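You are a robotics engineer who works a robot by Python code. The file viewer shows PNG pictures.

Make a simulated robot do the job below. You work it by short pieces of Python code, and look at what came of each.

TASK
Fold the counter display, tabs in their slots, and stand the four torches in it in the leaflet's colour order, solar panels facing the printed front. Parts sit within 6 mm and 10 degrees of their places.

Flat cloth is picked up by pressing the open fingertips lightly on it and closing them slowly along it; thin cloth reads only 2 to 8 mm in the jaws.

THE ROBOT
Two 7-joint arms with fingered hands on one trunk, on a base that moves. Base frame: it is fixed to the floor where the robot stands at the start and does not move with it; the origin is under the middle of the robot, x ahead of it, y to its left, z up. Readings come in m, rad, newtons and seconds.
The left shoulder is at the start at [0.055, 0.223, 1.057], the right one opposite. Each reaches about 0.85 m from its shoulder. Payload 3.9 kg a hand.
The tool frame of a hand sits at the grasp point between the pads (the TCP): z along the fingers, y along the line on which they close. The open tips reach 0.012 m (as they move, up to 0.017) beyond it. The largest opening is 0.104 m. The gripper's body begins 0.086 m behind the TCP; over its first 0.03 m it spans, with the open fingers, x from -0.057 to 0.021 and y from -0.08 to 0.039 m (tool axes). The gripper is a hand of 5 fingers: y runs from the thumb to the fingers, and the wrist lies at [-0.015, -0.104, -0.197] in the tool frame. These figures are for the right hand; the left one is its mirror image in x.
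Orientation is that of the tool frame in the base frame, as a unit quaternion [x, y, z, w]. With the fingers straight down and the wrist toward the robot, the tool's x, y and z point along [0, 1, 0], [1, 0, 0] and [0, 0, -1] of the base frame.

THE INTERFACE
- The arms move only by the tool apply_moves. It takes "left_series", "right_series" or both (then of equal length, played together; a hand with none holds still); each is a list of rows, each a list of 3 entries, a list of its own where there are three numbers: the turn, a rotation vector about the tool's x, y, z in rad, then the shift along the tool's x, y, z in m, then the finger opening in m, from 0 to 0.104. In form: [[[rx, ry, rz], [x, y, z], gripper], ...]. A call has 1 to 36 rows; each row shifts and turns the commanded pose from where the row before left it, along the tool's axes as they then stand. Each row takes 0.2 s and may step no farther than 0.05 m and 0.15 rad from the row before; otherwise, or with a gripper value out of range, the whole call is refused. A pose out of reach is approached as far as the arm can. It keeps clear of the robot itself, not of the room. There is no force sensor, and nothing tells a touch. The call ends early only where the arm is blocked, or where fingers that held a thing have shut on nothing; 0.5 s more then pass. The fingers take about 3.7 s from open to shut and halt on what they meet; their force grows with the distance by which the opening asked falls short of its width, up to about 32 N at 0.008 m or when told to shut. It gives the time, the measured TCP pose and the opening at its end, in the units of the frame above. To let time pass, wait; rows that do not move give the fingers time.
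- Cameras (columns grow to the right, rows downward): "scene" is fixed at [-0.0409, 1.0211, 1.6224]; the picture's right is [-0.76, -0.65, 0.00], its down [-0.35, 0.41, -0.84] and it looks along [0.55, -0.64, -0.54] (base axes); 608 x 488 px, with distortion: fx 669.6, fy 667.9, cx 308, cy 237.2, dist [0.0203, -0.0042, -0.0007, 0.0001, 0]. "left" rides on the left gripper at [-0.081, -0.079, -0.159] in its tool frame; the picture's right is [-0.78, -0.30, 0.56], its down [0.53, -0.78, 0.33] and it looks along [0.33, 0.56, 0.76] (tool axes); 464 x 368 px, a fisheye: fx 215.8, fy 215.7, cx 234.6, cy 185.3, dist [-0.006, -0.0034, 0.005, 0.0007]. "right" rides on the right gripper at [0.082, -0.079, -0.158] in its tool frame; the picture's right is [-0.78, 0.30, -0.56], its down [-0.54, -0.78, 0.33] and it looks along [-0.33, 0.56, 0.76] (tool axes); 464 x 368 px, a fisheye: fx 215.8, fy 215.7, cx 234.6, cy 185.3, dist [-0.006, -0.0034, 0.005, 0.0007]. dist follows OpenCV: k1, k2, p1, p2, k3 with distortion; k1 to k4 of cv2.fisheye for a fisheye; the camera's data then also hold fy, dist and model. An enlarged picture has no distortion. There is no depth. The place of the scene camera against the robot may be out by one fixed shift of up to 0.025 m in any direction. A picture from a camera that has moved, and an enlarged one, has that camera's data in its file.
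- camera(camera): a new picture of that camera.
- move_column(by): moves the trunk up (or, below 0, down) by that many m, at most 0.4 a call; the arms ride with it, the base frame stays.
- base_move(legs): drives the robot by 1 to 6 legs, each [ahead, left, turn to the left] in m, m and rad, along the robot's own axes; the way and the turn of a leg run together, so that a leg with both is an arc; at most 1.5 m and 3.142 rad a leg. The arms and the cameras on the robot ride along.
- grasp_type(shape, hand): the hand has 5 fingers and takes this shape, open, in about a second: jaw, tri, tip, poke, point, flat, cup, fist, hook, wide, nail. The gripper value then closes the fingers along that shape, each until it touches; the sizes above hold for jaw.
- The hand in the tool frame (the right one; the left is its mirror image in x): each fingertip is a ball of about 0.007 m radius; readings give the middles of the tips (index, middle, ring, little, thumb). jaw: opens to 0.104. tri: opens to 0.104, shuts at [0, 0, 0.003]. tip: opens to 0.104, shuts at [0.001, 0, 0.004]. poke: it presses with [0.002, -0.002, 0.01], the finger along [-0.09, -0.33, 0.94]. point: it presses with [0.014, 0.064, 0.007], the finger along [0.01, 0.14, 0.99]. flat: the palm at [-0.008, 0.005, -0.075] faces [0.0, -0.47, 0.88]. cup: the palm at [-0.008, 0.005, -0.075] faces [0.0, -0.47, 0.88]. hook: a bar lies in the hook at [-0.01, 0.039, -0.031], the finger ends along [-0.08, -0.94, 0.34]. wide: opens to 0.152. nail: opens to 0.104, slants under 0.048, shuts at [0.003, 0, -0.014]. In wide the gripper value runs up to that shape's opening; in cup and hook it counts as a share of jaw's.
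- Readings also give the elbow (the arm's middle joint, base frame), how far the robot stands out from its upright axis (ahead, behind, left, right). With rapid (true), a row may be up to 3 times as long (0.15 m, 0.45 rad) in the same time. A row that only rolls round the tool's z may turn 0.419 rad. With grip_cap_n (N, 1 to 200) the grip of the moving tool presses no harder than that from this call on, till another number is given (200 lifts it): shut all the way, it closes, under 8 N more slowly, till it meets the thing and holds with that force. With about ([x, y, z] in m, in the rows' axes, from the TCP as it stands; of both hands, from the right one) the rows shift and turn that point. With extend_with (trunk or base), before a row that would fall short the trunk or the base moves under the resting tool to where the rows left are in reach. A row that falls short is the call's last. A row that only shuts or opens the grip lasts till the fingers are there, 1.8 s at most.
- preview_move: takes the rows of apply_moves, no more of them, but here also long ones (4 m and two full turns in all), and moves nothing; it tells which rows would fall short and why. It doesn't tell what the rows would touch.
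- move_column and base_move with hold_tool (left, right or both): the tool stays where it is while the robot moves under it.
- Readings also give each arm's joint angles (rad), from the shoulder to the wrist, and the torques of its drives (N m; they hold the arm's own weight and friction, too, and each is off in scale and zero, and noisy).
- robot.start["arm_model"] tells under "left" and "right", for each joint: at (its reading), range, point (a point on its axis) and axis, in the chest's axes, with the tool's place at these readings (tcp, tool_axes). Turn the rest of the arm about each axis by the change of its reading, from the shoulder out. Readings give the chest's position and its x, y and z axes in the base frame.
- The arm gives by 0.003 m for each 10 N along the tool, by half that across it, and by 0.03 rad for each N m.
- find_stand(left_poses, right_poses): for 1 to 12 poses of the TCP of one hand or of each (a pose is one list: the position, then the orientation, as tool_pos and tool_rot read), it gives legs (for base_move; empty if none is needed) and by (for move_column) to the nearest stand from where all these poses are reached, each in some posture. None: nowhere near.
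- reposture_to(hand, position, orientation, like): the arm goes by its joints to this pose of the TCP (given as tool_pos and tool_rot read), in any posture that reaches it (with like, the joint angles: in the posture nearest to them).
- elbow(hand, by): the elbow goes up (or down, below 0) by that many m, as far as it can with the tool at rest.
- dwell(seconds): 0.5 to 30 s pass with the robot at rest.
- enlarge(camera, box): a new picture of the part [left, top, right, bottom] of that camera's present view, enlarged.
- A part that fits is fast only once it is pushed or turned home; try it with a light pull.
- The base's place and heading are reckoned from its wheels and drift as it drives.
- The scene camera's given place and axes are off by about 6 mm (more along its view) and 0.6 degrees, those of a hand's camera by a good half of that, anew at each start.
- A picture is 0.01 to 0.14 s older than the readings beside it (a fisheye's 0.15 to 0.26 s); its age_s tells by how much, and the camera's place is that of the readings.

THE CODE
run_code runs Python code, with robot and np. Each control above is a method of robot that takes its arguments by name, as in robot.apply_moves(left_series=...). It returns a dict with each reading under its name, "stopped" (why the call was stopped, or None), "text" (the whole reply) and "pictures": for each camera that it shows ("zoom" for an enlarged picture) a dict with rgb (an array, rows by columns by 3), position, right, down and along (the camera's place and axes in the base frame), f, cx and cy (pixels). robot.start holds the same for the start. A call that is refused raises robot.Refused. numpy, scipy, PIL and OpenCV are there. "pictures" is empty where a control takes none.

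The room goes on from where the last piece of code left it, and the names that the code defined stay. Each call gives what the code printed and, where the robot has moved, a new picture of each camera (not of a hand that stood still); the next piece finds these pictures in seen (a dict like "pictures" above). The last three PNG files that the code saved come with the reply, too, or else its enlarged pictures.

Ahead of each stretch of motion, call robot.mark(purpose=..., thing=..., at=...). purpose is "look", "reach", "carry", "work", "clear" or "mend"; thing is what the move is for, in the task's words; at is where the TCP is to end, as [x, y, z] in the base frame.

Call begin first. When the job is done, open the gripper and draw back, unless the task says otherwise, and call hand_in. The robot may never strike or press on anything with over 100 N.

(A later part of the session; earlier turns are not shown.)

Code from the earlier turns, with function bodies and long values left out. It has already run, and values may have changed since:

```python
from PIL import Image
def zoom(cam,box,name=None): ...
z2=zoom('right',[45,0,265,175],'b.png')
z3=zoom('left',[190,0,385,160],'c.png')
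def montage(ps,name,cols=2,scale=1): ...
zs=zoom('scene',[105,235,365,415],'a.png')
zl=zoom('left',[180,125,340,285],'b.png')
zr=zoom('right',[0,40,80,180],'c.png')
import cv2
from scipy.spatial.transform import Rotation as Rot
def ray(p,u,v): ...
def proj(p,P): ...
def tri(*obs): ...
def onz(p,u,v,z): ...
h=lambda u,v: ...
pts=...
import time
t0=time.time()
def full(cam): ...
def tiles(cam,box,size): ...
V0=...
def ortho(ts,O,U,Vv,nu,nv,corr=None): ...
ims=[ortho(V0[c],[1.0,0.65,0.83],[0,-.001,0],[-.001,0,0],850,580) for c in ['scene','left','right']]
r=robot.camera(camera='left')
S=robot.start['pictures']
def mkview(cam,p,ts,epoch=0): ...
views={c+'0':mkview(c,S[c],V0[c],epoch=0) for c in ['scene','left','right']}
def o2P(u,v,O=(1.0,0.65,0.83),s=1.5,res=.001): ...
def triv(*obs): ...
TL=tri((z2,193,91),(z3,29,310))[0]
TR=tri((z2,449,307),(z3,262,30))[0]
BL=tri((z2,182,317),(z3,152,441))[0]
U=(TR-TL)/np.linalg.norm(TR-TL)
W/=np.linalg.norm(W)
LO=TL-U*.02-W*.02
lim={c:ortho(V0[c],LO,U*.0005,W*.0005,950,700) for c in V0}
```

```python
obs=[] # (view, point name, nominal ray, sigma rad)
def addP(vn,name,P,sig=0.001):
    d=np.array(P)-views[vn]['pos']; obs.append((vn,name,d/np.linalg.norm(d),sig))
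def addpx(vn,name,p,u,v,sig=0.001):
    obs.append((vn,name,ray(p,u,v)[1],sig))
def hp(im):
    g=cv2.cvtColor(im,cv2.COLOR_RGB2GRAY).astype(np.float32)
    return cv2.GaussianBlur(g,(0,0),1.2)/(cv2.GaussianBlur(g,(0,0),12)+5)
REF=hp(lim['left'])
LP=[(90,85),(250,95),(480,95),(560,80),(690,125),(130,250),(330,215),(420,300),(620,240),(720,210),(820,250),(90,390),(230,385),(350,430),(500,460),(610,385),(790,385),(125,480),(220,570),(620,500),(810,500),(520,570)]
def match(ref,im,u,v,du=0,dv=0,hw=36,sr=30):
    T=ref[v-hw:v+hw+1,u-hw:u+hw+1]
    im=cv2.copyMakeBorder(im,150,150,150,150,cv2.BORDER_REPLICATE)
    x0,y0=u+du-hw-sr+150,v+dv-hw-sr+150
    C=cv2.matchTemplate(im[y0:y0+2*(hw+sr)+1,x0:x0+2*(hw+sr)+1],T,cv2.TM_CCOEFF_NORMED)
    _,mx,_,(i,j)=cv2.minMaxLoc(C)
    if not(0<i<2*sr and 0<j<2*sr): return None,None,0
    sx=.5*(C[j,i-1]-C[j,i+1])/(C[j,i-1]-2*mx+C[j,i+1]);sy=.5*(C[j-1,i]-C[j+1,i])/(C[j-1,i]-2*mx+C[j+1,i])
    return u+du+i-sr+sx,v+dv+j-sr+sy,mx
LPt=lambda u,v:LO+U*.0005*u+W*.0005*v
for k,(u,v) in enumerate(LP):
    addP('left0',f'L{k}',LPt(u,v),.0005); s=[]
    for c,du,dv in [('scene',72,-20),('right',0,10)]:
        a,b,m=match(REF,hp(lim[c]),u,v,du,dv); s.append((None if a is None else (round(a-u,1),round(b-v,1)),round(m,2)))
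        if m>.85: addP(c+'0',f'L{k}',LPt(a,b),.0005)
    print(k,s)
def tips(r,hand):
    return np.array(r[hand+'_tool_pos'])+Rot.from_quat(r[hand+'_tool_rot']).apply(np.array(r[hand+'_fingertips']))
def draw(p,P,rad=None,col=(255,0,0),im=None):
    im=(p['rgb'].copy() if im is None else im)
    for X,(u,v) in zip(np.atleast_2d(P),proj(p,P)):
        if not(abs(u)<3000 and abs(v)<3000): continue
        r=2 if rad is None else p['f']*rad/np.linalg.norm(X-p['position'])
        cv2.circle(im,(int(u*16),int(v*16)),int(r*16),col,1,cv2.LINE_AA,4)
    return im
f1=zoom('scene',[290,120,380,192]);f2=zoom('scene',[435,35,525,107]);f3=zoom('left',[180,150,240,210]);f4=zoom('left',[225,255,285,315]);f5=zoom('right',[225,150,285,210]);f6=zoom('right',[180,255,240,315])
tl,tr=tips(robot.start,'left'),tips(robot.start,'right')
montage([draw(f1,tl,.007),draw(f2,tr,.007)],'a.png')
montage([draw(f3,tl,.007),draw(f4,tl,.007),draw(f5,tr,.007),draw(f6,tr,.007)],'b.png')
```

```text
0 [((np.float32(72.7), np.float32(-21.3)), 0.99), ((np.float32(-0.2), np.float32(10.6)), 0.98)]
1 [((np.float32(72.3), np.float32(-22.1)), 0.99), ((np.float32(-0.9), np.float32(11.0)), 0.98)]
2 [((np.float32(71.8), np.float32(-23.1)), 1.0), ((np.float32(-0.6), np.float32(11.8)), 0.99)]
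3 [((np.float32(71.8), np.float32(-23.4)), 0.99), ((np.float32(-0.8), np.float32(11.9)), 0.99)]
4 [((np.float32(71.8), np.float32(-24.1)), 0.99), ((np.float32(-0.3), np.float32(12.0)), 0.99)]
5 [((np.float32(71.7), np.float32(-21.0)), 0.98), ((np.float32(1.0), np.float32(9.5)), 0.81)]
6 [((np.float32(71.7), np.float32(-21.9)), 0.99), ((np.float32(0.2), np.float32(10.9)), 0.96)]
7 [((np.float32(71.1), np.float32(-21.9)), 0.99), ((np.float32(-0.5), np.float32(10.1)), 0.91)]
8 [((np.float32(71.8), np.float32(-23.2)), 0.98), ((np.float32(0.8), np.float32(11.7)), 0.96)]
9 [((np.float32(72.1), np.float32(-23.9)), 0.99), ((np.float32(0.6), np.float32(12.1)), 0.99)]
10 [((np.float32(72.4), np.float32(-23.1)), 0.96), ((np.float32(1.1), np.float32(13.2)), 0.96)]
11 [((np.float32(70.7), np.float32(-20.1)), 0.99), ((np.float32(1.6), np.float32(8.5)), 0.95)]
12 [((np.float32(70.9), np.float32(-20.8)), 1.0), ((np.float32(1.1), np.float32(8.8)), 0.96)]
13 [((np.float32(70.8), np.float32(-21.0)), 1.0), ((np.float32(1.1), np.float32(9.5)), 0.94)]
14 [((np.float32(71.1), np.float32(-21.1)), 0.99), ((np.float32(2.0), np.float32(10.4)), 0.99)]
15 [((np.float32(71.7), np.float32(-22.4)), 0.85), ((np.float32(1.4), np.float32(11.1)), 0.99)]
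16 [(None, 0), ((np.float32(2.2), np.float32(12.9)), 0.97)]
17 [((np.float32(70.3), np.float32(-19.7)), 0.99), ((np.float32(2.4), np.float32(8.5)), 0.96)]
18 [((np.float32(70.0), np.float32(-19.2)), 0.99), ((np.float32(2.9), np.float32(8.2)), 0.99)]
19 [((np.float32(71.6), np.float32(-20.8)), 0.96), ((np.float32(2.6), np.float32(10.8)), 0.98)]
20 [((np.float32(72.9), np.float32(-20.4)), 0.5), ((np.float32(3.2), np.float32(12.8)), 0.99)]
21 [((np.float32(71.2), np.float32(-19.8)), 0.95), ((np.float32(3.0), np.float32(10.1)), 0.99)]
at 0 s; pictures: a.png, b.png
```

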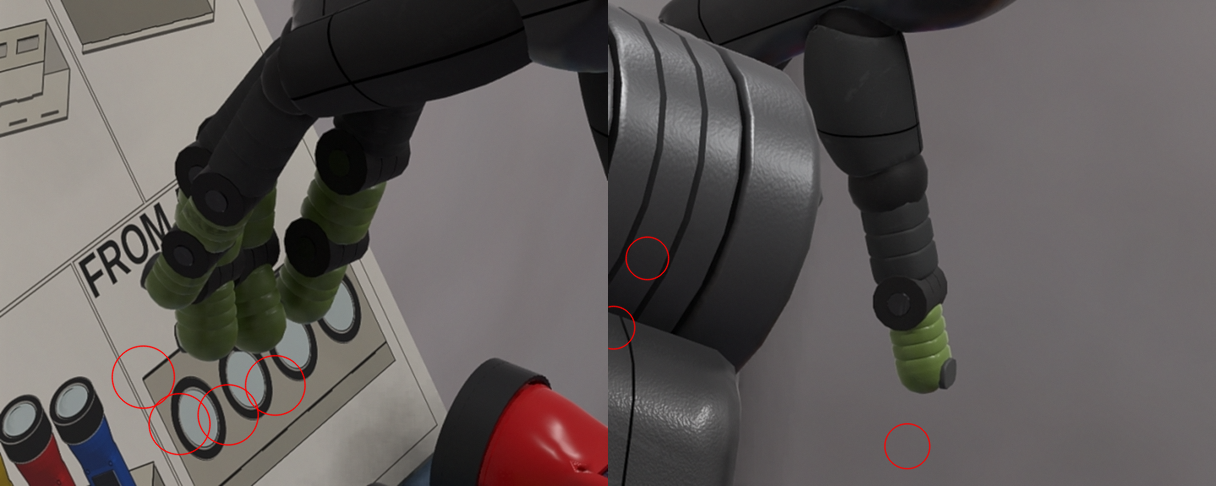

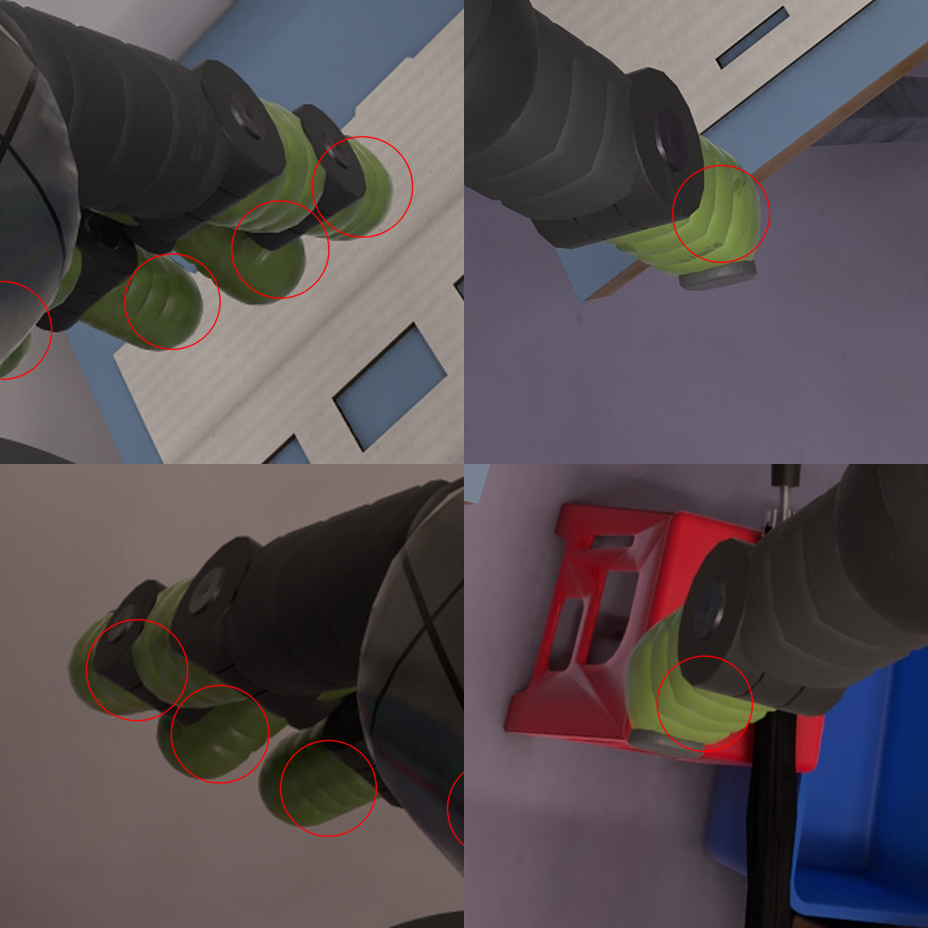

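```python
from scipy.optimize import least_squares
from scipy.sparse import lil_matrix
pk={'scene0':dict(BfarL=(160,267),BfarR=(563,190),BnearR=(655,690),BnearL=(252,766),Bh1a=(207,411),Bh1b=(274,398),Bh1c=(283,440),Bh1d=(215,453),Bh2a=(306,392),Bh2b=(373,379),Bh2c=(381,422),Bh2d=(314,435),Bh3a=(405,373),Bh3b=(472,360),Bh3c=(480,403),Bh3d=(413,416),Bh4a=(503,354),Bh4b=(571,341),Bh4c=(579,384),Bh4d=(511,397),TfarL=(100,116),TnearL=(227,807),
 y1=(835,447),y2=(880,438),y3=(855,628),b1=(963,381),b2=(1008,373),g1=(1115,362),g2=(1161,358)),
'left0':dict(BfarL=(131,289),BfarR=(524,214),BnearR=(614,703),Bh1a=(178,430),Bh1b=(243,417),Bh1c=(251,459),Bh1d=(186,471),Bh2a=(274,411),Bh2b=(339,399),Bh2c=(347,440),Bh2d=(282,453),Bh3a=(370,393),Bh3b=(435,381),Bh3c=(443,422),Bh3d=(377,435),Bh4a=(466,375),Bh4b=(531,363),Bh4c=(539,404),Bh4d=(473,417),
 y1=(733,487),y2=(776,477),y3=(769,660),y4=(813,650),b1=(861,421),b2=(905,412),b3=(887,597),b4=(932,588),g1=(1013,402),g2=(1058,396),g3=(1026,581),g4=(1071,574),r1=(1173,364),r2=(1218,360),r3=(1181,544),r4=(1227,538)),
'right0':dict(TfarL=(103,142),Bh4a=(484,375),Bh4b=(549,364),Bh4c=(555,405),Bh4d=(491,417),Bh3a=(389,393),Bh3b=(454,381),Bh3c=(461,422),Bh3d=(397,434),BnearR=(631,698),
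 y1=(716,499),y2=(758,489),y3=(762,665),y4=(804,656),b1=(843,435),b2=(885,427),b3=(880,603),b4=(923,596),g1=(992,418),g2=(1036,412),g3=(1018,587),g4=(1061,582),r1=(1150,379),r2=(1194,374),r3=(1171,552),r4=(1215,547))}
for vn,d in pk.items():
    for n,(u,v) in d.items(): addP(vn,n,o2P(u,v),.0008 if vn=='scene0' else .0012)
known={} # name -> (pos, epoch)
for i in range(5): known[f'Fl0_{i}']=(tl[i],0); known[f'Fr0_{i}']=(tr[i],0)
for vn,n,p,u,v,s in [('scene0','Fl0_0',f1,308,294,.001),('scene0','Fl0_1',f1,258,323,.001),('scene0','Fl0_2',f1,208,331,.001),('scene0','Fl0_3',f1,173,281,.001),('scene0','Fr0_4',f2,923-608,371,.001),
 ('left0','Fl0_2',f3,159,305,.004),('left0','Fl0_1',f3,261,260,.004),('left0','Fl0_0',f3,347,195,.004),('left0','Fl0_4',f4,713-464,224,.005),
 ('right0','Fr0_0',f5,114,670-464,.004),('right0','Fr0_1',f5,201,735-464,.004),('right0','Fr0_2',f5,303,782-464,.004),('right0','Fr0_4',f6,674-464,695-464,.005)]:
    addpx(vn,n,p,u,v,s)
CAL={c:np.zeros(6) for c in ['scene','left','right']}; EP={0:np.zeros(3)}; EPC={0:np.zeros(3)}
def ep_apply(e,ev=None):
    ev=EP[e] if ev is None else ev
    Rz=Rot.from_rotvec([0,0,ev[2]]).as_matrix(); c=EPC[e]
    return Rz, c-Rz@c+np.array([ev[0],ev[1],0])
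def vcorr(v,cal=None,ev=None,dv=None):
    cal=CAL[v['cam']] if cal is None else cal
    dv=v.get('dv',np.zeros(6)) if dv is None else dv
    cal=cal+dv
    M=v['R']@Rot.from_rotvec(cal[3:]).as_matrix()@v['R'].T; o=v['pos']+v['R']@cal[:3]
    if v['cam']!='scene':
        Rz,t=ep_apply(v['epoch'],ev); M=Rz@M;o=Rz@o+t
    return o,M
def cpic(v,p):
    o,M=vcorr(v);q=dict(p);q['position']=o
    for k in ['right','down','along']: q[k]=M@np.array(p[k])
    return q
PT={};ZB=0.82
def BA(verbose=True):
    global ZB
    names=sorted({n for _,n,_,_ in obs if n not in known})
    cnt={n:sum(1 for o in obs if o[1]==n) for n in names}
    names=[n for n in names if cnt[n]>1 or n[0] in 'BT']
    ob=[o for o in obs if o[1] in known or o[1] in names]
    for n in names:
        if n not in PT:
            rs=[(vcorr(views[v])[0],vcorr(views[v])[1]@d) for v,m,d,_ in ob if m==n]
            PT[n]=triv(*rs) if len(rs)>1 else rs[0][0]+rs[0][1]*(ZB-rs[0][0][2])/rs[0][1][2]
    cams=list(CAL);eps=[e for e in EP if e!=0];vns=sorted({o[0] for o in ob if views[o[0]]['cam']!='scene'})
    x0=np.concatenate([np.concatenate([CAL[c] for c in cams]),[ZB]]+[EP[e] for e in eps]+[views[v].get('dv',np.zeros(6)) for v in vns]+[PT[n] for n in names])
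    iE=19;iV=iE+3*len(eps);iP=iV+6*len(vns);ni={n:i for i,n in enumerate(names)}
    byv={}
    for o in ob: byv.setdefault(o[0],[]).append(o)
    isB=np.array([n[0]=='B' for n in names]);isT=np.array([n[0]=='T' for n in names])
    def res(x):
        cal={c:x[6*i:6*i+6] for i,c in enumerate(cams)};ev={0:np.zeros(3)};ev.update({e:x[iE+3*i:iE+3*i+3] for i,e in enumerate(eps)})
        P=x[iP:].reshape(-1,3);out=[];EA={e:ep_apply(e,ev[e]) for e in ev}
        for vn,os_ in byv.items():
            v=views[vn];dv=x[iV+6*vns.index(vn):][:6] if vn in vns else np.zeros(6)
            o,M=vcorr(v,cal[v['cam']],ev[v['epoch']],dv)
            X=np.array([(EA[known[n][1]][0]@known[n][0]+EA[known[n][1]][1]) if n in known else P[ni[n]] for _,n,_,_ in os_])-o
            X/=np.linalg.norm(X,axis=1,keepdims=True)
            out.append(((X-np.array([d for _,_,d,_ in os_])@M.T)/np.array([s for *_,s in os_])[:,None]).ravel())
        out+=[(P[isB,2]-x[18])/.0002,(P[isT,2]-x[18]+.002)/.001]
        for c in cams: out.append(cal[c]/(np.array([.016]*3+[.01]*3) if c=='scene' else np.array([.003]*3+[.006]*3)))
        for e in eps: out.append(ev[e]/np.array([.01,.01,.02]))
        out.append((x[iV:iP].reshape(-1,6)/np.array([.0004]*3+[.001]*3)).ravel())
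        return np.concatenate(out)
    s=least_squares(res,x0,loss='soft_l1',f_scale=2,x_scale=.001,max_nfev=25)
    x=s.x
    for i,c in enumerate(cams): CAL[c]=x[6*i:6*i+6].copy()
    ZB=x[18]
    for i,e in enumerate(eps): EP[e]=x[iE+3*i:iE+3*i+3].copy()
    for i,v in enumerate(vns): views[v]['dv']=x[iV+6*i:iV+6*i+6].copy()
    for n in names: PT[n]=x[iP:].reshape(-1,3)[ni[n]].copy()
    sd=np.sqrt(np.diag(np.linalg.inv(s.jac.T@s.jac)))
    if verbose: print('rms',np.sqrt(np.mean(s.fun**2)),'ZB',ZB,'+-',sd[18],CAL,EP,sd[:18])
BA()
for n in PT:
    if n[0]!='L': print(n,PT[n])
print(np.linalg.norm(PT['L0']-PT['L20'])/np.linalg.norm(LPt(*LP[0])-LPt(*LP[20]))*.426)
```

```text
rms 0.7319975415231179 ZB 0.8359673395967271 +- 0.0020277433038346053 {'scene': array([-0.0078,  0.0139,  0.0241,  0.0002,  0.003 ,  0.0071]), 'left': array([ 0.0031, -0.0014, -0.0039,  0.0031, -0.0005,  0.0027]), 'right': array([ 0.0032,  0.0002, -0.0074,  0.0047, -0.0039, -0.002 ])} {0: array([0., 0., 0.])} [0.0029 0.0034 0.0041 0.0029 0.0027 0.0026 0.0009 0.001  0.0011 0.0033 0.0027 0.002  0.001  0.001  0.0014 0.0034 0.0031 0.0021]
BfarL [0.8043 0.5539 0.836 ]
BfarR [0.8527 0.2942 0.836 ]
Bh1a [0.7113 0.5238 0.836 ]
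Bh1b [0.7195 0.4807 0.836 ]
Bh1c [0.6919 0.4755 0.836 ]
Bh1d [0.6842 0.5187 0.836 ]
Bh2a [0.7233 0.4601 0.836 ]
Bh2b [0.7312 0.4171 0.836 ]
Bh2c [0.7039 0.412  0.836 ]
Bh2d [0.6956 0.455  0.836 ]
Bh3a [0.7346 0.3967 0.836 ]
Bh3b [0.7427 0.3535 0.836 ]
Bh3c [0.7153 0.3484 0.836 ]
Bh3d [0.707  0.3919 0.836 ]
Bh4a [0.7467 0.3332 0.836 ]
Bh4b [0.7544 0.2899 0.836 ]
Bh4c [0.7269 0.285  0.836 ]
Bh4d [0.7187 0.3285 0.836 ]
BnearL [0.4809 0.5038 0.8359]
BnearR [0.5299 0.2356 0.8359]
TfarL [0.9027 0.591  0.8351]
TnearL [0.4607 0.5086 0.8313]
b1 [0.6946 0.0803 0.8667]
b2 [0.6992 0.0536 0.8677]
b3 [0.5913 0.0605 0.8538]
b4 [0.596  0.0327 0.8551]
g1 [ 0.7056 -0.0133  0.8669]
g2 [ 0.7089 -0.0409  0.8673]
g3 [ 0.6023 -0.0282  0.8519]
g4 [ 0.6056 -0.056   0.8534]
r1 [ 0.7303 -0.1122  0.8656]
r2 [ 0.7335 -0.1399  0.8652]
r3 [ 0.6256 -0.1272  0.8514]
r4 [ 0.6287 -0.1555  0.8526]
y1 [0.6541 0.1596 0.8671]
y2 [0.6599 0.133  0.8676]
y3 [0.5511 0.136  0.8558]
y4 [0.5566 0.108  0.8568]
0.4155113592700551
at 0 s; pictures: none, as the robot has not moved
```

```python
import scipy.optimize as so
def least_squares(f,x0,loss=None,f_scale=1,x_scale=1,max_nfev=None):
    s=so.least_squares(f,x0,method='lm',max_nfev=12*len(x0))
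    if loss: s=so.least_squares(f,s.x,loss=loss,f_scale=f_scale,x_scale='jac',max_nfev=30)
    return s
t0=time.time();BA();print(time.time()-t0)
for n in PT:
    if n[0]!='L': print(n,PT[n])
print(np.linalg.norm(PT['L0']-PT['L20'])/np.linalg.norm(LPt(*LP[0])-LPt(*LP[20]))*.426)
def resid(th=2):
    for vn,n,d,s in obs:
        if n in known: R_,t_=ep_apply(known[n][1]);X=R_@known[n][0]+t_
        elif n in PT: X=PT[n]
        else: continue
        o,M=vcorr(views[vn]);e=(X-o)/np.linalg.norm(X-o)-M@d
        if np.linalg.norm(e)/s>th: print(vn,n,round(np.linalg.norm(e)/s,1),e*np.linalg.norm(X-o)*1000)
resid()
```

```text
rms 0.2834221708245438 ZB 0.8216545494726185 +- 0.0014981995673863668 {'scene': array([-0.0094,  0.017 , -0.0003, -0.0041,  0.0018,  0.0032]), 'left': array([ 0.0008, -0.0022, -0.0015, -0.0041,  0.0069,  0.0042]), 'right': array([ 0.0034, -0.0004, -0.0044, -0.0017, -0.0016, -0.0044])} {0: array([0., 0., 0.])} [0.0027 0.0027 0.0037 0.0026 0.0025 0.0024 0.0008 0.0009 0.0009 0.0031 0.0025 0.0019 0.0009 0.0009 0.0012 0.003  0.0029 0.0019]
0.738365650177002
BfarL [0.8104 0.5628 0.8217]
BfarR [0.8599 0.2974 0.8216]
Bh1a [0.7156 0.532  0.8217]
Bh1b [0.7241 0.4879 0.8217]
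Bh1c [0.6959 0.4826 0.8217]
Bh1d [0.688  0.5268 0.8217]
Bh2a [0.728  0.4669 0.8217]
Bh2b [0.7361 0.423  0.8217]
Bh2c [0.7083 0.4177 0.8217]
Bh2d [0.6997 0.4617 0.8217]
Bh3a [0.7398 0.402  0.8217]
Bh3b [0.748  0.358  0.8217]
Bh3c [0.7201 0.3528 0.8217]
Bh3d [0.7116 0.3971 0.8217]
Bh4a [0.7521 0.3372 0.8216]
Bh4b [0.7599 0.293  0.8217]
Bh4c [0.732  0.2881 0.8217]
Bh4d [0.7236 0.3325 0.8217]
BnearL [0.4818 0.503  0.8217]
BnearR [0.5309 0.2376 0.8216]
TfarL [0.9124 0.6008 0.8195]
TnearL [0.4562 0.5182 0.8197]
b1 [0.6984 0.0794 0.8554]
b2 [0.703  0.0522 0.8565]
b3 [0.5932 0.0593 0.8432]
b4 [0.5978 0.0308 0.8452]
g1 [ 0.7093 -0.0157  0.8561]
g2 [ 0.7126 -0.0438  0.8566]
g3 [ 0.6039 -0.031   0.8428]
g4 [ 0.6071 -0.0592  0.8447]
r1 [ 0.7335 -0.1162  0.8566]
r2 [ 0.7362 -0.1441  0.8571]
r3 [ 0.6271 -0.1311  0.8435]
r4 [ 0.6301 -0.1597  0.8451]
y1 [0.6572 0.16   0.8556]
y2 [0.6631 0.1329 0.8563]
y3 [0.5521 0.1358 0.845 ]
y4 [0.5582 0.1079 0.8458]
0.4237455449446593
at 0 s; pictures: none, as the robot has not moved
```

```python
A=(PT['BfarL']-PT['BnearL'])+(PT['BfarR']-PT['BnearR']);A[2]=0;A/=np.linalg.norm(A)
Z=np.array([0,0,1.]);Lf=np.cross(Z,A);O0=PT['BnearL'].copy()
print(A,Lf,np.degrees(np.arctan2(A[1],A[0])))
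for n in ['TfarL','TnearL']: print(n,(PT[n]-O0)@A,(PT[n]-O0)@Lf)
views['scene0']['tiles2']=tiles('scene',[105,245,365,410],90)
views['left0']['tiles2']=tiles('left',[185,130,335,280],60)
def vortho(vn,O,U_,V_,nu,nv,key='tiles'):
    v=views[vn];return ortho(v[key],O,U_,V_,nu,nv,corr=lambda p:cpic(v,p))
for vn,n in [('scene0','a'),('left0','b')]:
    im=vortho(vn,O0+A*.35+Lf*.03,-Lf*.0003,-A*.0003,1060,1300,'tiles2'); Image.fromarray(im).save(n+'.png')
    g=im[:,150:950].astype(float).mean(2);g=np.median(g[:,[*range(135,180),*range(360,400),*range(580,620)]],1) if n=='a' else np.median(g[:,580:620],1)
    g=cv2.GaussianBlur(g.reshape(-1,1),(0,0),5).ravel()
    for lo,hi in [(.095,.125),(.165,.195),(.25,.28)]:
        i0,i1=int((.35-hi)/.0003),int((.35-lo)/.0003);print(vn,.35-(i0+np.argmin(g[i0:i1]))*.0003)
montage([zoom('left',[100,200,420,368]),zoom('left',[330,230,464,368]),zoom('scene',[0,300,330,488]),zoom('scene',[300,300,608,488])],'c.png')
```

```text
[0.9838 0.179  0.    ] [-0.179   0.9838  0.    ] 10.313661341851144
TfarL 0.4411084379508774 0.019134969295040025
TnearL -0.022517787583660888 0.019536392360089073
scene0 0.10550000000000001
scene0 0.1754
scene0 0.266
left0 0.10669999999999999
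left0 0.1754
left0 0.2663
at 0 s; pictures: a.png, b.png, c.png
```

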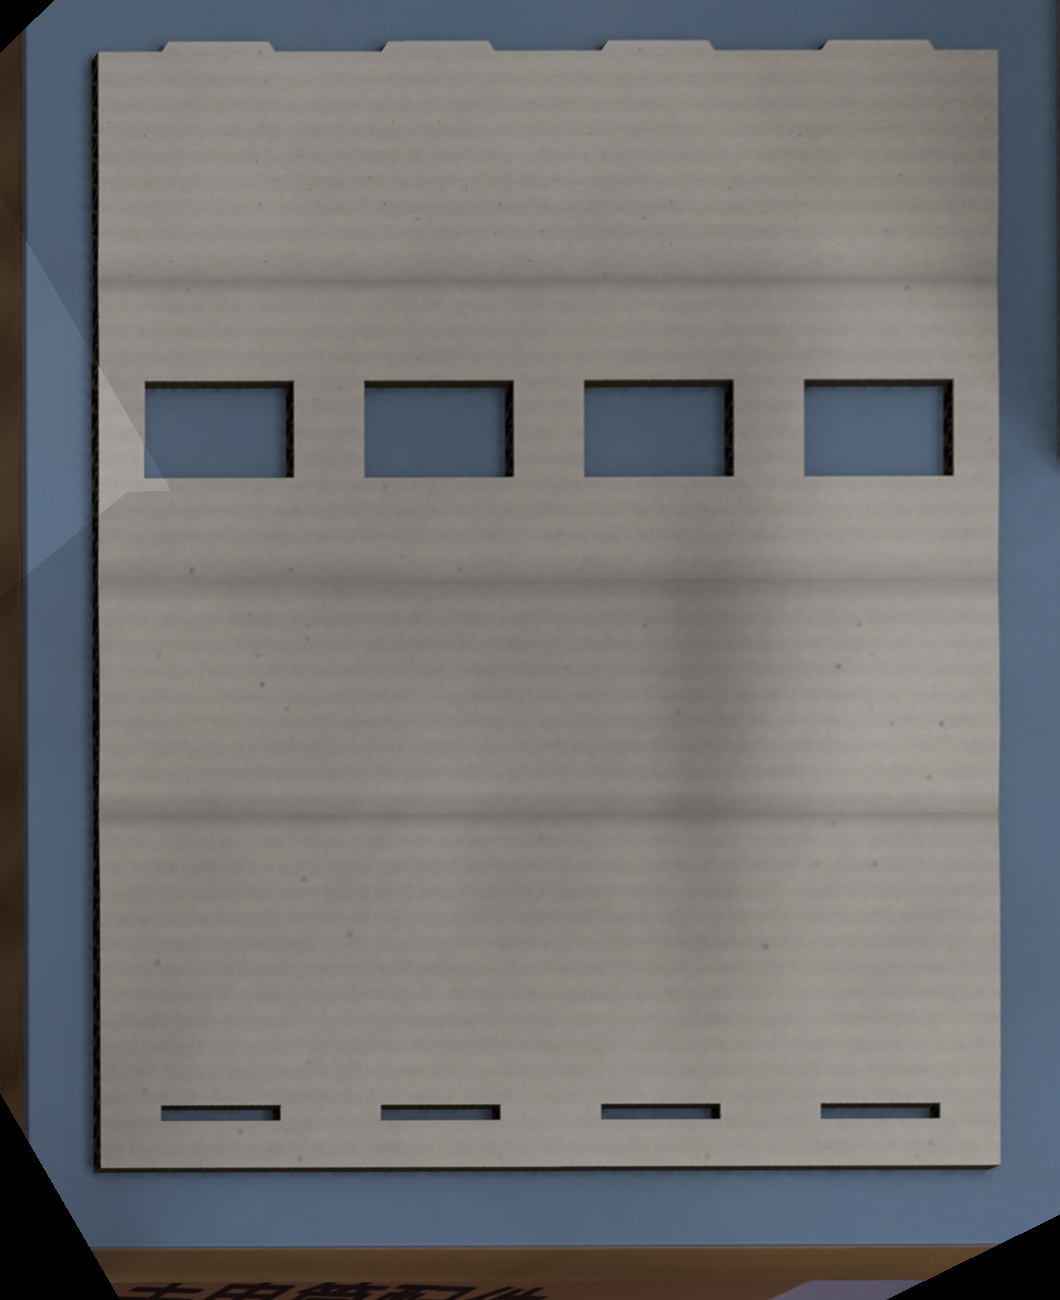

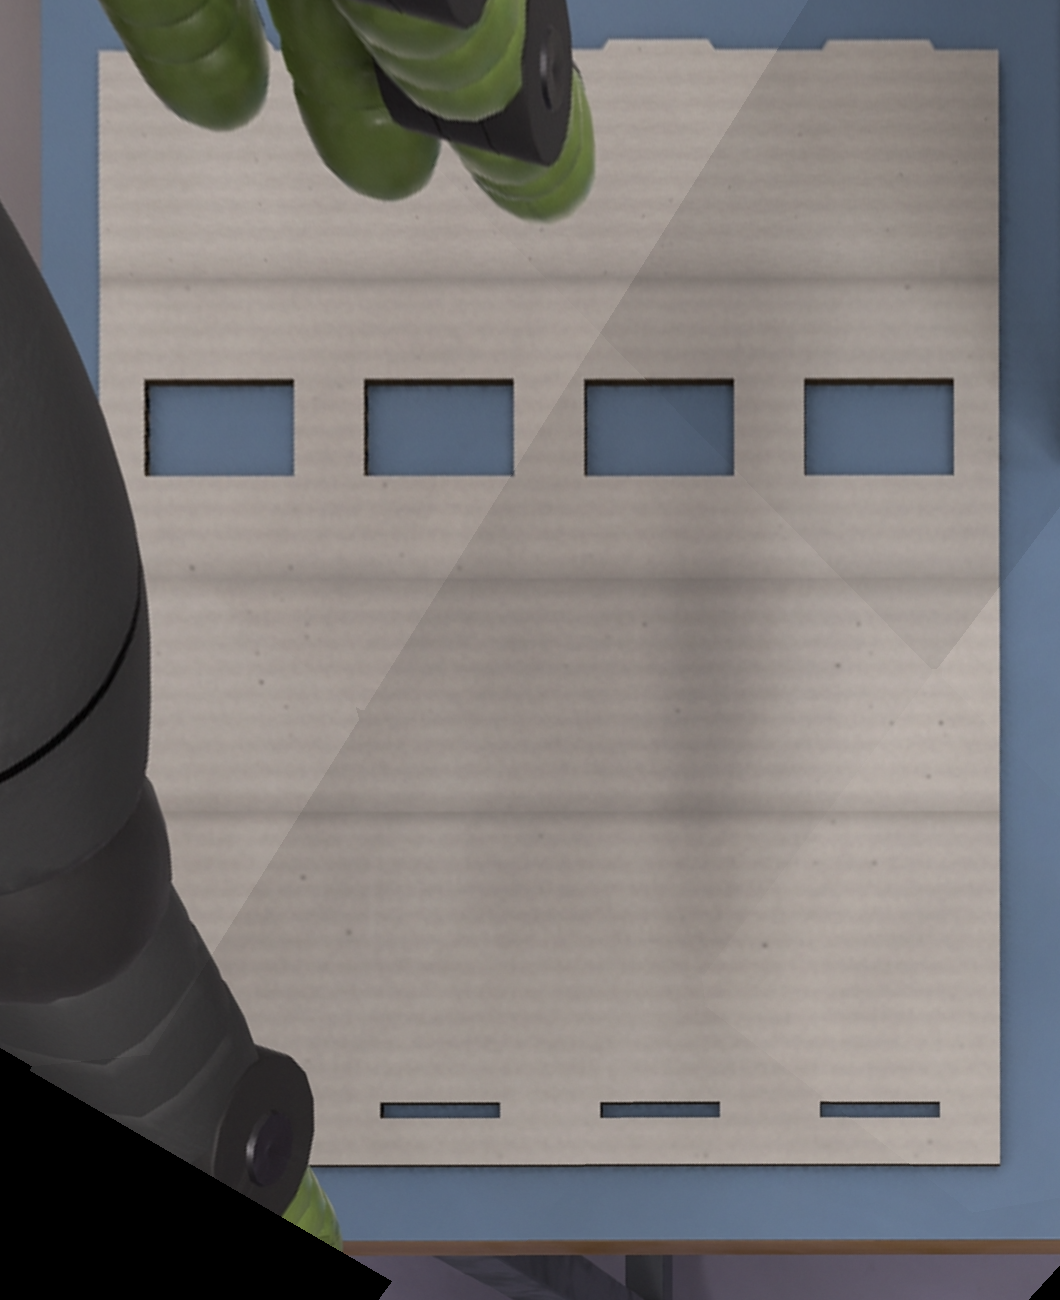

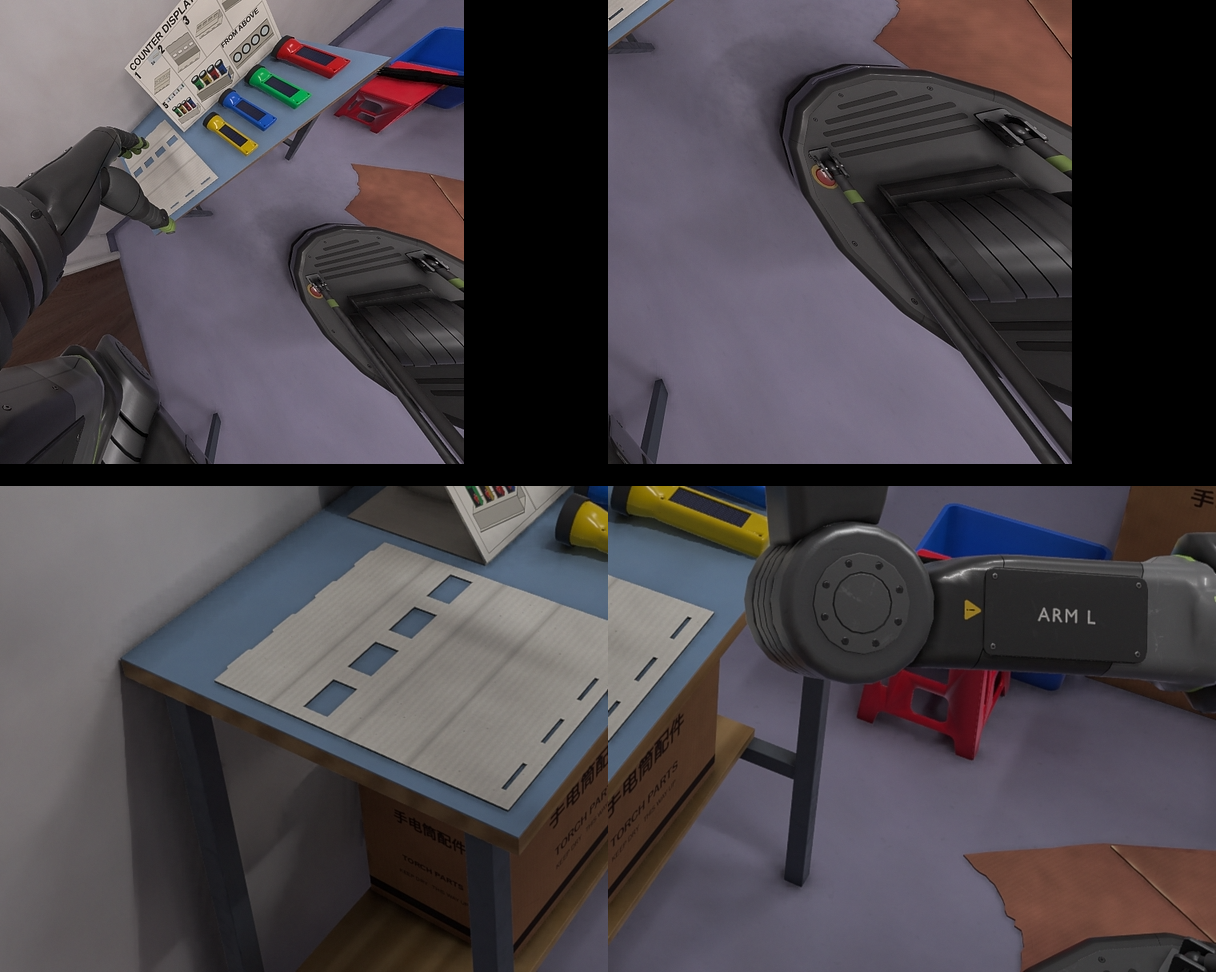

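```python
def fl(vn,z=0):
    v=views[vn];q=cpic(v,v['pic'])
    uu,vv=np.meshgrid(np.arange(900),np.arange(700));P=np.stack([1.3-vv.ravel()*.004,2.2-uu.ravel()*.004,0*uu.ravel()+z],1)
    uv=proj(q,P).reshape(700,900,2).astype(np.float32)
    im=cv2.remap(q['rgb'],uv[...,0],uv[...,1],cv2.INTER_CUBIC)
    for x in np.arange(-1.5,1.4,.5): cv2.line(im,(0,int((1.3-x)/.004)),(900,int((1.3-x)/.004)),(255,255,0),1);cv2.putText(im,f'{x:.1f}',(0,int((1.3-x)/.004)),0,.5,(255,255,0))
    for y in np.arange(-1,2.3,.5): cv2.line(im,(int((2.2-y)/.004),0),(int((2.2-y)/.004),700),(255,255,0),1);cv2.putText(im,f'{y:.1f}',(int((2.2-y)/.004),15),0,.5,(255,255,0))
    return im
Image.fromarray(fl('left0')).save('a.png')
montage([zoom('left',[150,290,300,368]),zoom('left',[0,230,200,368])],'b.png',scale=1.3)
t1=zoom('scene',[295,215,390,290]);t2=zoom('left',[300,120,378,198]);t3=zoom('right',[125,155,205,235]);t4=zoom('right',[15,115,95,195]);t5=zoom('left',[365,50,435,120]);t6=zoom('right',[85,140,165,220])
montage([t1,t2,t3,t4,t5,t6],'c.png',cols=3)
```

```text
at 0 s; pictures: a.png, b.png, c.png
```

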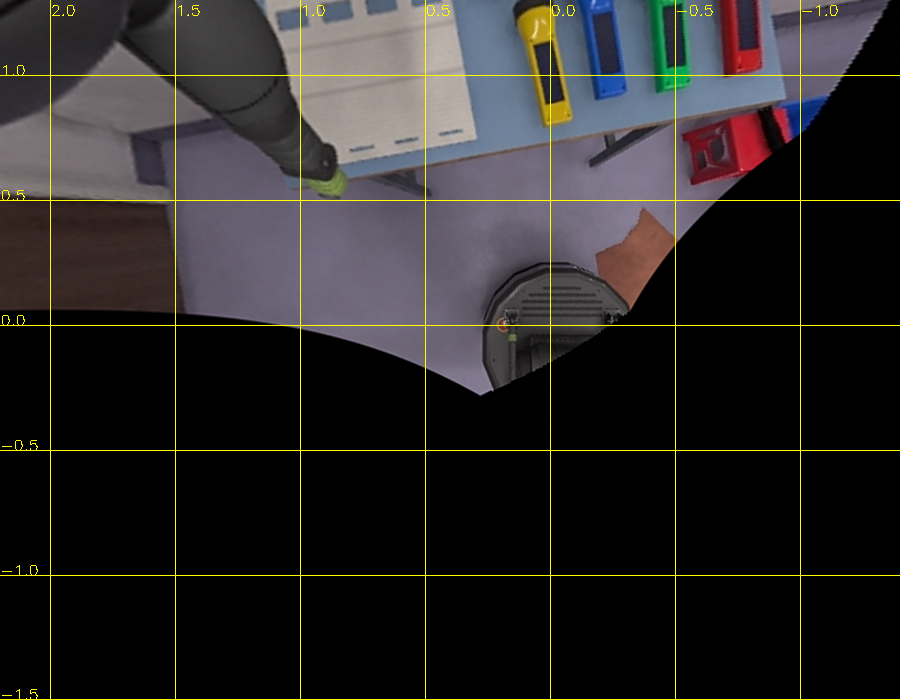

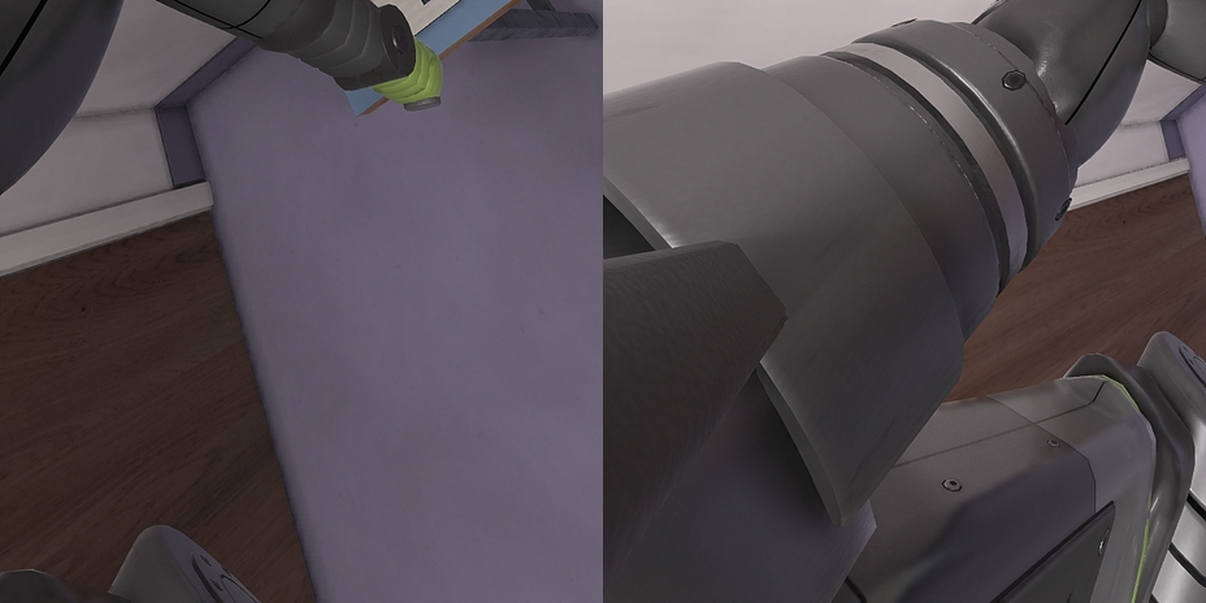

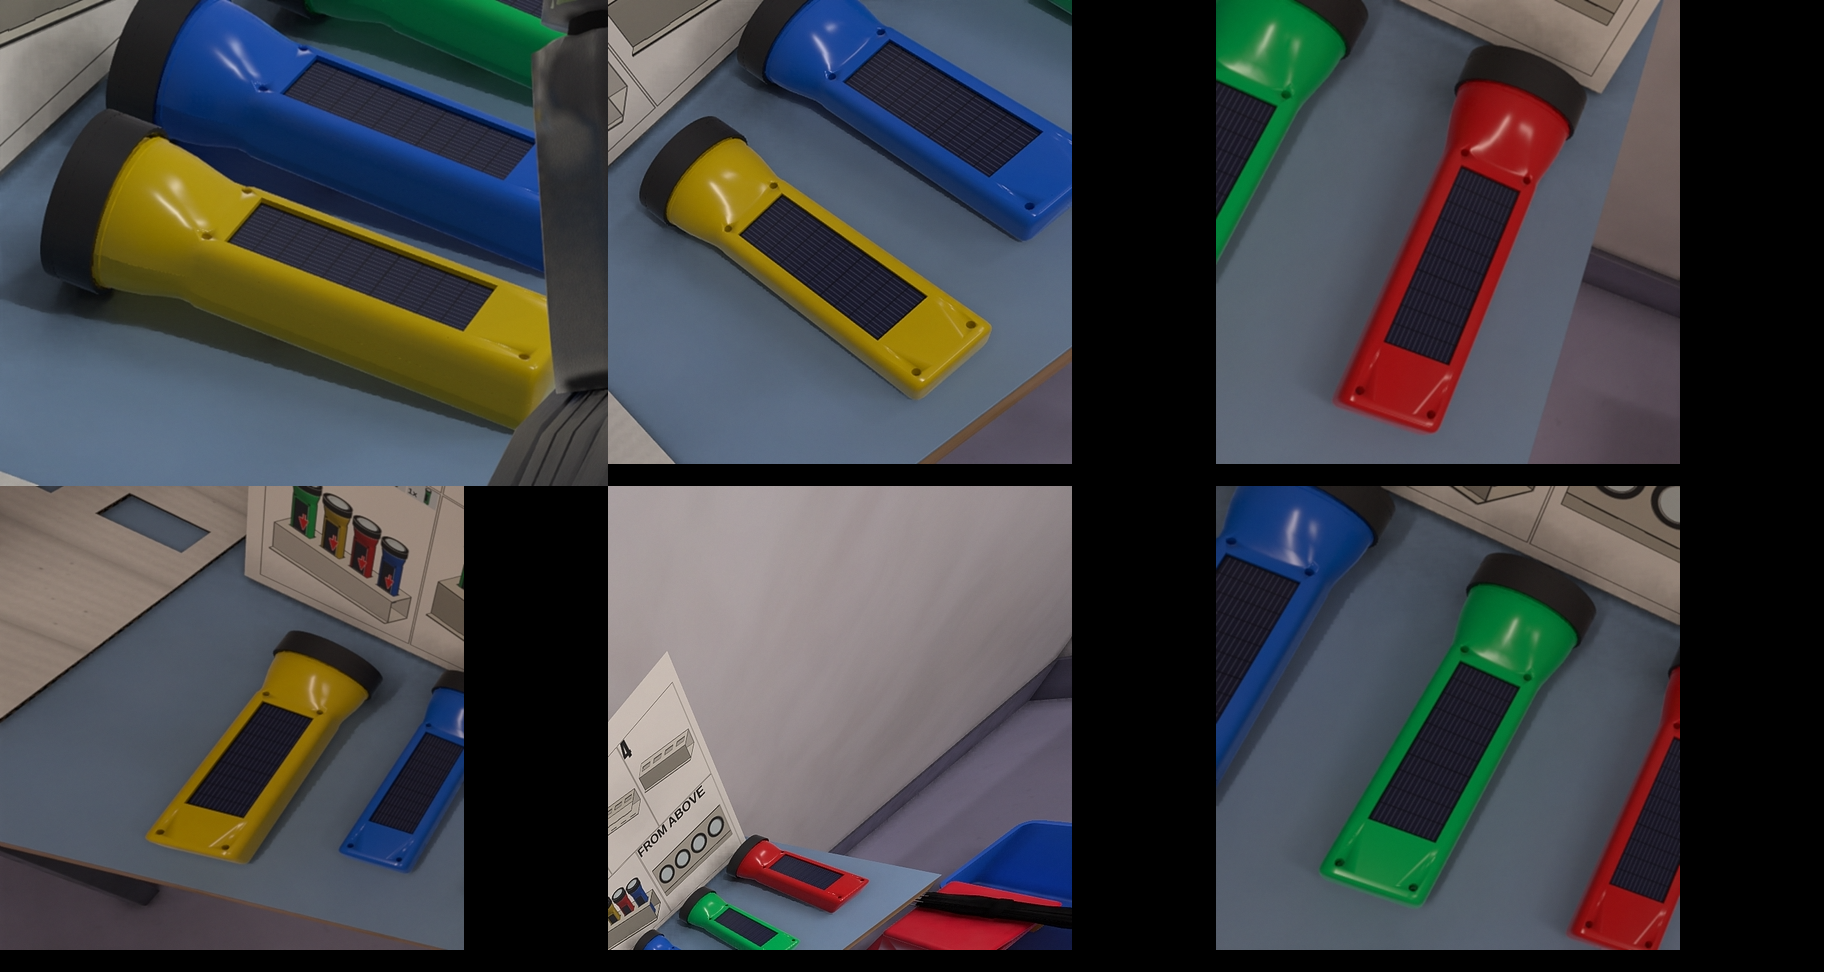

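```python
AM=robot.start['arm_model']
def rv(v): return Rot.from_rotvec(v).as_matrix()
def fk(hand,q):
    m=AM[hand];R_=np.eye(3);t=np.zeros(3);ax=[];pt=[]
    for i in range(7):
        a=R_@np.array(m['axis'][i]);a/=np.linalg.norm(a);p=R_@np.array(m['point'][i])+t
        ax.append(a);pt.append(p)
        Q=cv2.Rodrigues(a*(q[i]-m['at'][i]))[0];R_=Q@R_;t=Q@(t-p)+p
    return R_@np.array(m['tcp'])+t,R_@np.array(m['tool_axes']).T,np.array(ax),np.array(pt)
def ik(hand,p,Rt,q,it=25,k=.15):
    q=np.array(q,float);rg=np.array(AM[hand]['range']);mid=rg.mean(1);hw=(rg[:,1]-rg[:,0])/2
    for i in range(it):
        P,R_,ax,pt=fk(hand,q)
        e=np.concatenate([p-P,.3*Rot.from_matrix(Rt@R_.T).as_rotvec()])
        J=np.vstack([np.cross(ax,P-pt).T,.3*ax.T]);Ji=J.T@np.linalg.inv(J@J.T+1e-5*np.eye(6))
        g=-((q-mid)/hw)**5*(k if i<it-4 else 0)
        dq=Ji@e+(np.eye(7)-Ji@J)@g;dq*=min(1,.3/(abs(dq).max()+1e-9))
        q=np.clip(q+dq,rg[:,0],rg[:,1])
    P,R_,ax,pt=fk(hand,q)
    return q,np.linalg.norm(p-P)+.3*Rot.from_matrix(Rt@R_.T).magnitude(),pt,np.min(np.minimum(q-rg[:,0],rg[:,1]-q))
st=robot.start
CR=np.array(st['chest axes']).T;CP=np.array(st['chest position'])
print(CP+CR@fk('left',st['left_joint angles'])[0],CR@fk('left',st['left_joint angles'])[1])
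TR_=np.stack([A,Lf,Z],1)
def TP(a,l,z): return O0+TR_@np.array([a,l,z])
def toT(P): return (np.array(P)-O0)@TR_
def axes(y=None,z=None,x=None):
    n=lambda v:np.array(v,float)/np.linalg.norm(v)
    if x is None: z=n(z);y=n(y-z*(z@y));x=np.cross(y,z)
    elif y is None: z=n(z);x=n(x-z*(z@x));y=np.cross(z,x)
    return np.stack([x,y,z],1)
def foldpose(t1,t2,t3,g=.035,l=.04):
    t=np.radians(np.cumsum([t1,t2,t3]));Ls=[.07,.09,g]
    a=.106+np.dot(Ls,np.cos(t));z=-.0015+np.dot(Ls,np.sin(t))
    return TP(a,l,z),axes(y=A*np.sin(t[2])-Z*np.cos(t[2]),z=-Lf)
def interp(p0,R0,p1,R1,dp=.04,dr=.14):
    w=Rot.from_matrix(R1@R0.T).as_rotvec();n=int(max(1,np.ceil(np.linalg.norm(p1-p0)/dp),np.ceil(np.linalg.norm(w)/dr)))
    return [(p0+(p1-p0)*k/n,rv(w*k/n)@R0) for k in range(1,n+1)]
def cur(r,hand): return np.array(r[hand+'_tool_pos']),Rot.from_quat(r[hand+'_tool_rot']).as_matrix()
fold=[foldpose(t,0,0) for t in range(0,91,15)]+[foldpose(90,t,0) for t in range(15,91,15)]+[foldpose(90,90,t) for t in range(15,121,15)]
def holdpose(l,sl=38,a=.062,z=0):
    s=np.radians(sl+61.9) # tool z angle below +Lf
    R_=axes(x=-A,z=Lf*np.cos(s)-Z*np.sin(s))
    return TP(a,l,z+.007)-R_@np.array([-.015,.106,-.019]),R_
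def simpath(hand,path,stand,dz=0,q0=None):
    a,l,yaw=stand;B=TP(a,l,0);B[2]=dz;Rb=TR_@rv([0,0,np.radians(yaw)])
    cp=B+Rb@CP;cr=Rb@CR
    q=np.array(st[hand+'_joint angles']) if q0 is None else q0;out=[]
    for p,R_ in path:
        P0,R0=fk(hand,q)[:2];u,_,vt=np.linalg.svd(R0);R0=u@vt
        for pp,RR in interp(P0,R0,cr.T@(p-cp),cr.T@R_,.08,.3): q,e,pt,mg=ik(hand,pp,RR,q,it=14,k=.4)
        out.append((q.copy(),e,mg,toT(cp+cr@pt[3])))
    return out
for stand in [(-.42,-.1,0),(-.42,0,0),(-.42,.1,0),(-.38,0,-15),(-.38,.15,-15),(-.35,.25,-30)]:
    o=simpath('left',fold,stand);o2=simpath('right',[holdpose(-.225),holdpose(-.17)],stand)
    print(stand,'L err',round(max(x[1] for x in o),4),np.round([x[2] for x in o],2),'R',[(round(x[1],4),round(x[2],2)) for x in o2])
    print('   ',o[0][0],o[0][3],'\n   ',o[18][0],o[18][3],'\n   ',o2[1][0],o2[1][3])
```

```text
[0.4852 0.289  1.1409] [[ 0.0006  1.      0.0022]
 [ 1.     -0.0006 -0.0004]
 [-0.0003  0.0022 -1.    ]]
(-0.42, -0.1, 0) L err 1.6028 [0.03 0.   0.   0.   0.   0.   0.   0.   0.   0.   0.   0.   0.   0.   0.   0.   0.   0.   0.   0.   0.  ] R [(np.float64(0.333), np.float64(0.0)), (np.float64(0.2874), np.float64(0.0))]
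    [ 1.5184  0.1965 -0.9818  0.0698  1.9037 -1.5849  1.3324] [-0.045   0.1709  0.1787] 
    [ 2.9671 -0.4014 -0.1134  0.0349  1.5736 -1.9516 -3.002 ] [-0.2851 -0.0067  0.5264] 
    [ 1.3069  0.787  -1.024   1.735  -1.5185  1.4877 -3.002 ] [-0.1384 -0.5428  0.1454]
(-0.42, 0, 0) L err 1.5282 [0.05 0.   0.   0.   0.   0.   0.   0.   0.   0.   0.   0.   0.   0.   0.   0.   0.   0.   0.   0.   0.  ] R [(np.float64(0.424), np.float64(0.0)), (np.float64(0.3698), np.float64(0.0))]
    [ 1.501   0.0481 -0.9057  0.0837  1.8235 -1.4591  1.4332] [-0.0424  0.2233  0.1736] 
    [ 2.9671 -0.4014 -0.0963  0.0349  1.5792 -1.9517 -3.002 ] [-0.2851  0.0936  0.5265] 
    [ 1.1787  0.9065 -0.8089  1.6294 -1.4961  1.6215 -3.002 ] [-0.1756 -0.4719  0.1359]
(-0.42, 0.1, 0) L err 0.0578 [0.3  0.22 0.58 0.7  0.78 0.73 0.54 0.47 0.45 0.49 0.58 0.71 0.87 0.88 0.78 0.67 0.6  0.57 0.59 0.64 0.72] R [(np.float64(0.5335), np.float64(0.0)), (np.float64(0.4668), np.float64(0.0))]
    [ 1.4255 -0.009  -0.9345  0.3349  1.7838 -1.3109  1.6435] [-0.0486  0.3043  0.1492] 
    [ 1.1681  0.4245 -1.2384  1.2936 -0.4976  1.417  -0.0673] [-0.1018  0.441   0.0783] 
    [ 1.1694  0.9827 -0.7331  1.3934 -1.4776  1.7177 -3.002 ] [-0.1933 -0.388   0.1459]
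(-0.38, 0, -15) L err 0.0 [0.73 0.87 0.99 0.75 0.52 0.32 0.16 0.1  0.1  0.16 0.26 0.39 0.54 0.62 0.69 0.61 0.56 0.55 0.58 0.63 0.65] R [(np.float64(0.4305), np.float64(0.0)), (np.float64(0.3782), np.float64(0.0))]
    [ 1.1531  0.706  -0.8448  1.0046  1.9197 -1.2742  1.8359] [0.0001 0.3375 0.1058] 
    [ 0.6363  1.0168 -0.7282  1.757  -0.5017  1.4284 -0.0711] [-0.104   0.4384  0.0796] 
    [ 1.3393  0.6179 -1.0115  1.5417 -1.5042  1.6166 -3.002 ] [-0.1785 -0.4668  0.1403]
(-0.38, 0.15, -15) L err 0.0 [0.82 0.92 0.88 0.81 0.58 0.39 0.23 0.18 0.18 0.23 0.32 0.45 0.6  0.68 0.75 0.8  0.83 0.81 0.82 0.77 0.71] R [(np.float64(0.6292), np.float64(0.0)), (np.float64(0.5346), np.float64(0.0))]
    [ 1.236   0.4208 -0.9215  0.9251  1.7748 -1.1289  1.9984] [0.0276 0.3954 0.1018] 
    [ 0.8376  0.6652 -0.91    1.6979 -0.6884  1.1853  0.0904] [-0.0481  0.4887  0.0354] 
    [ 1.4118  0.6935 -0.9857  1.1052 -1.485   1.7445 -3.002 ] [-0.1908 -0.3349  0.1642]
(-0.35, 0.25, -30) L err 0.0 [0.68 0.56 0.5  0.59 0.41 0.24 0.12 0.09 0.11 0.17 0.26 0.38 0.51 0.58 0.62 0.66 0.67 0.66 0.63 0.59 0.53] R [(np.float64(0.7931), np.float64(0.0)), (np.float64(0.7251), np.float64(0.0))]
    [ 1.154   0.7142 -1.0143  1.3009  1.7431 -0.8643  2.3259] [0.1034 0.479  0.1039] 
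    [ 0.5834  0.6463 -0.6535  1.88   -0.9377  0.9866  0.2608] [ 0.0119  0.5155 -0.0026] 
    [ 1.6723  0.2055 -1.2382  0.3349 -1.4692  1.773  -3.002 ] [-0.1566 -0.1747  0.2237]
at 0 s; pictures: none, as the robot has not moved
```

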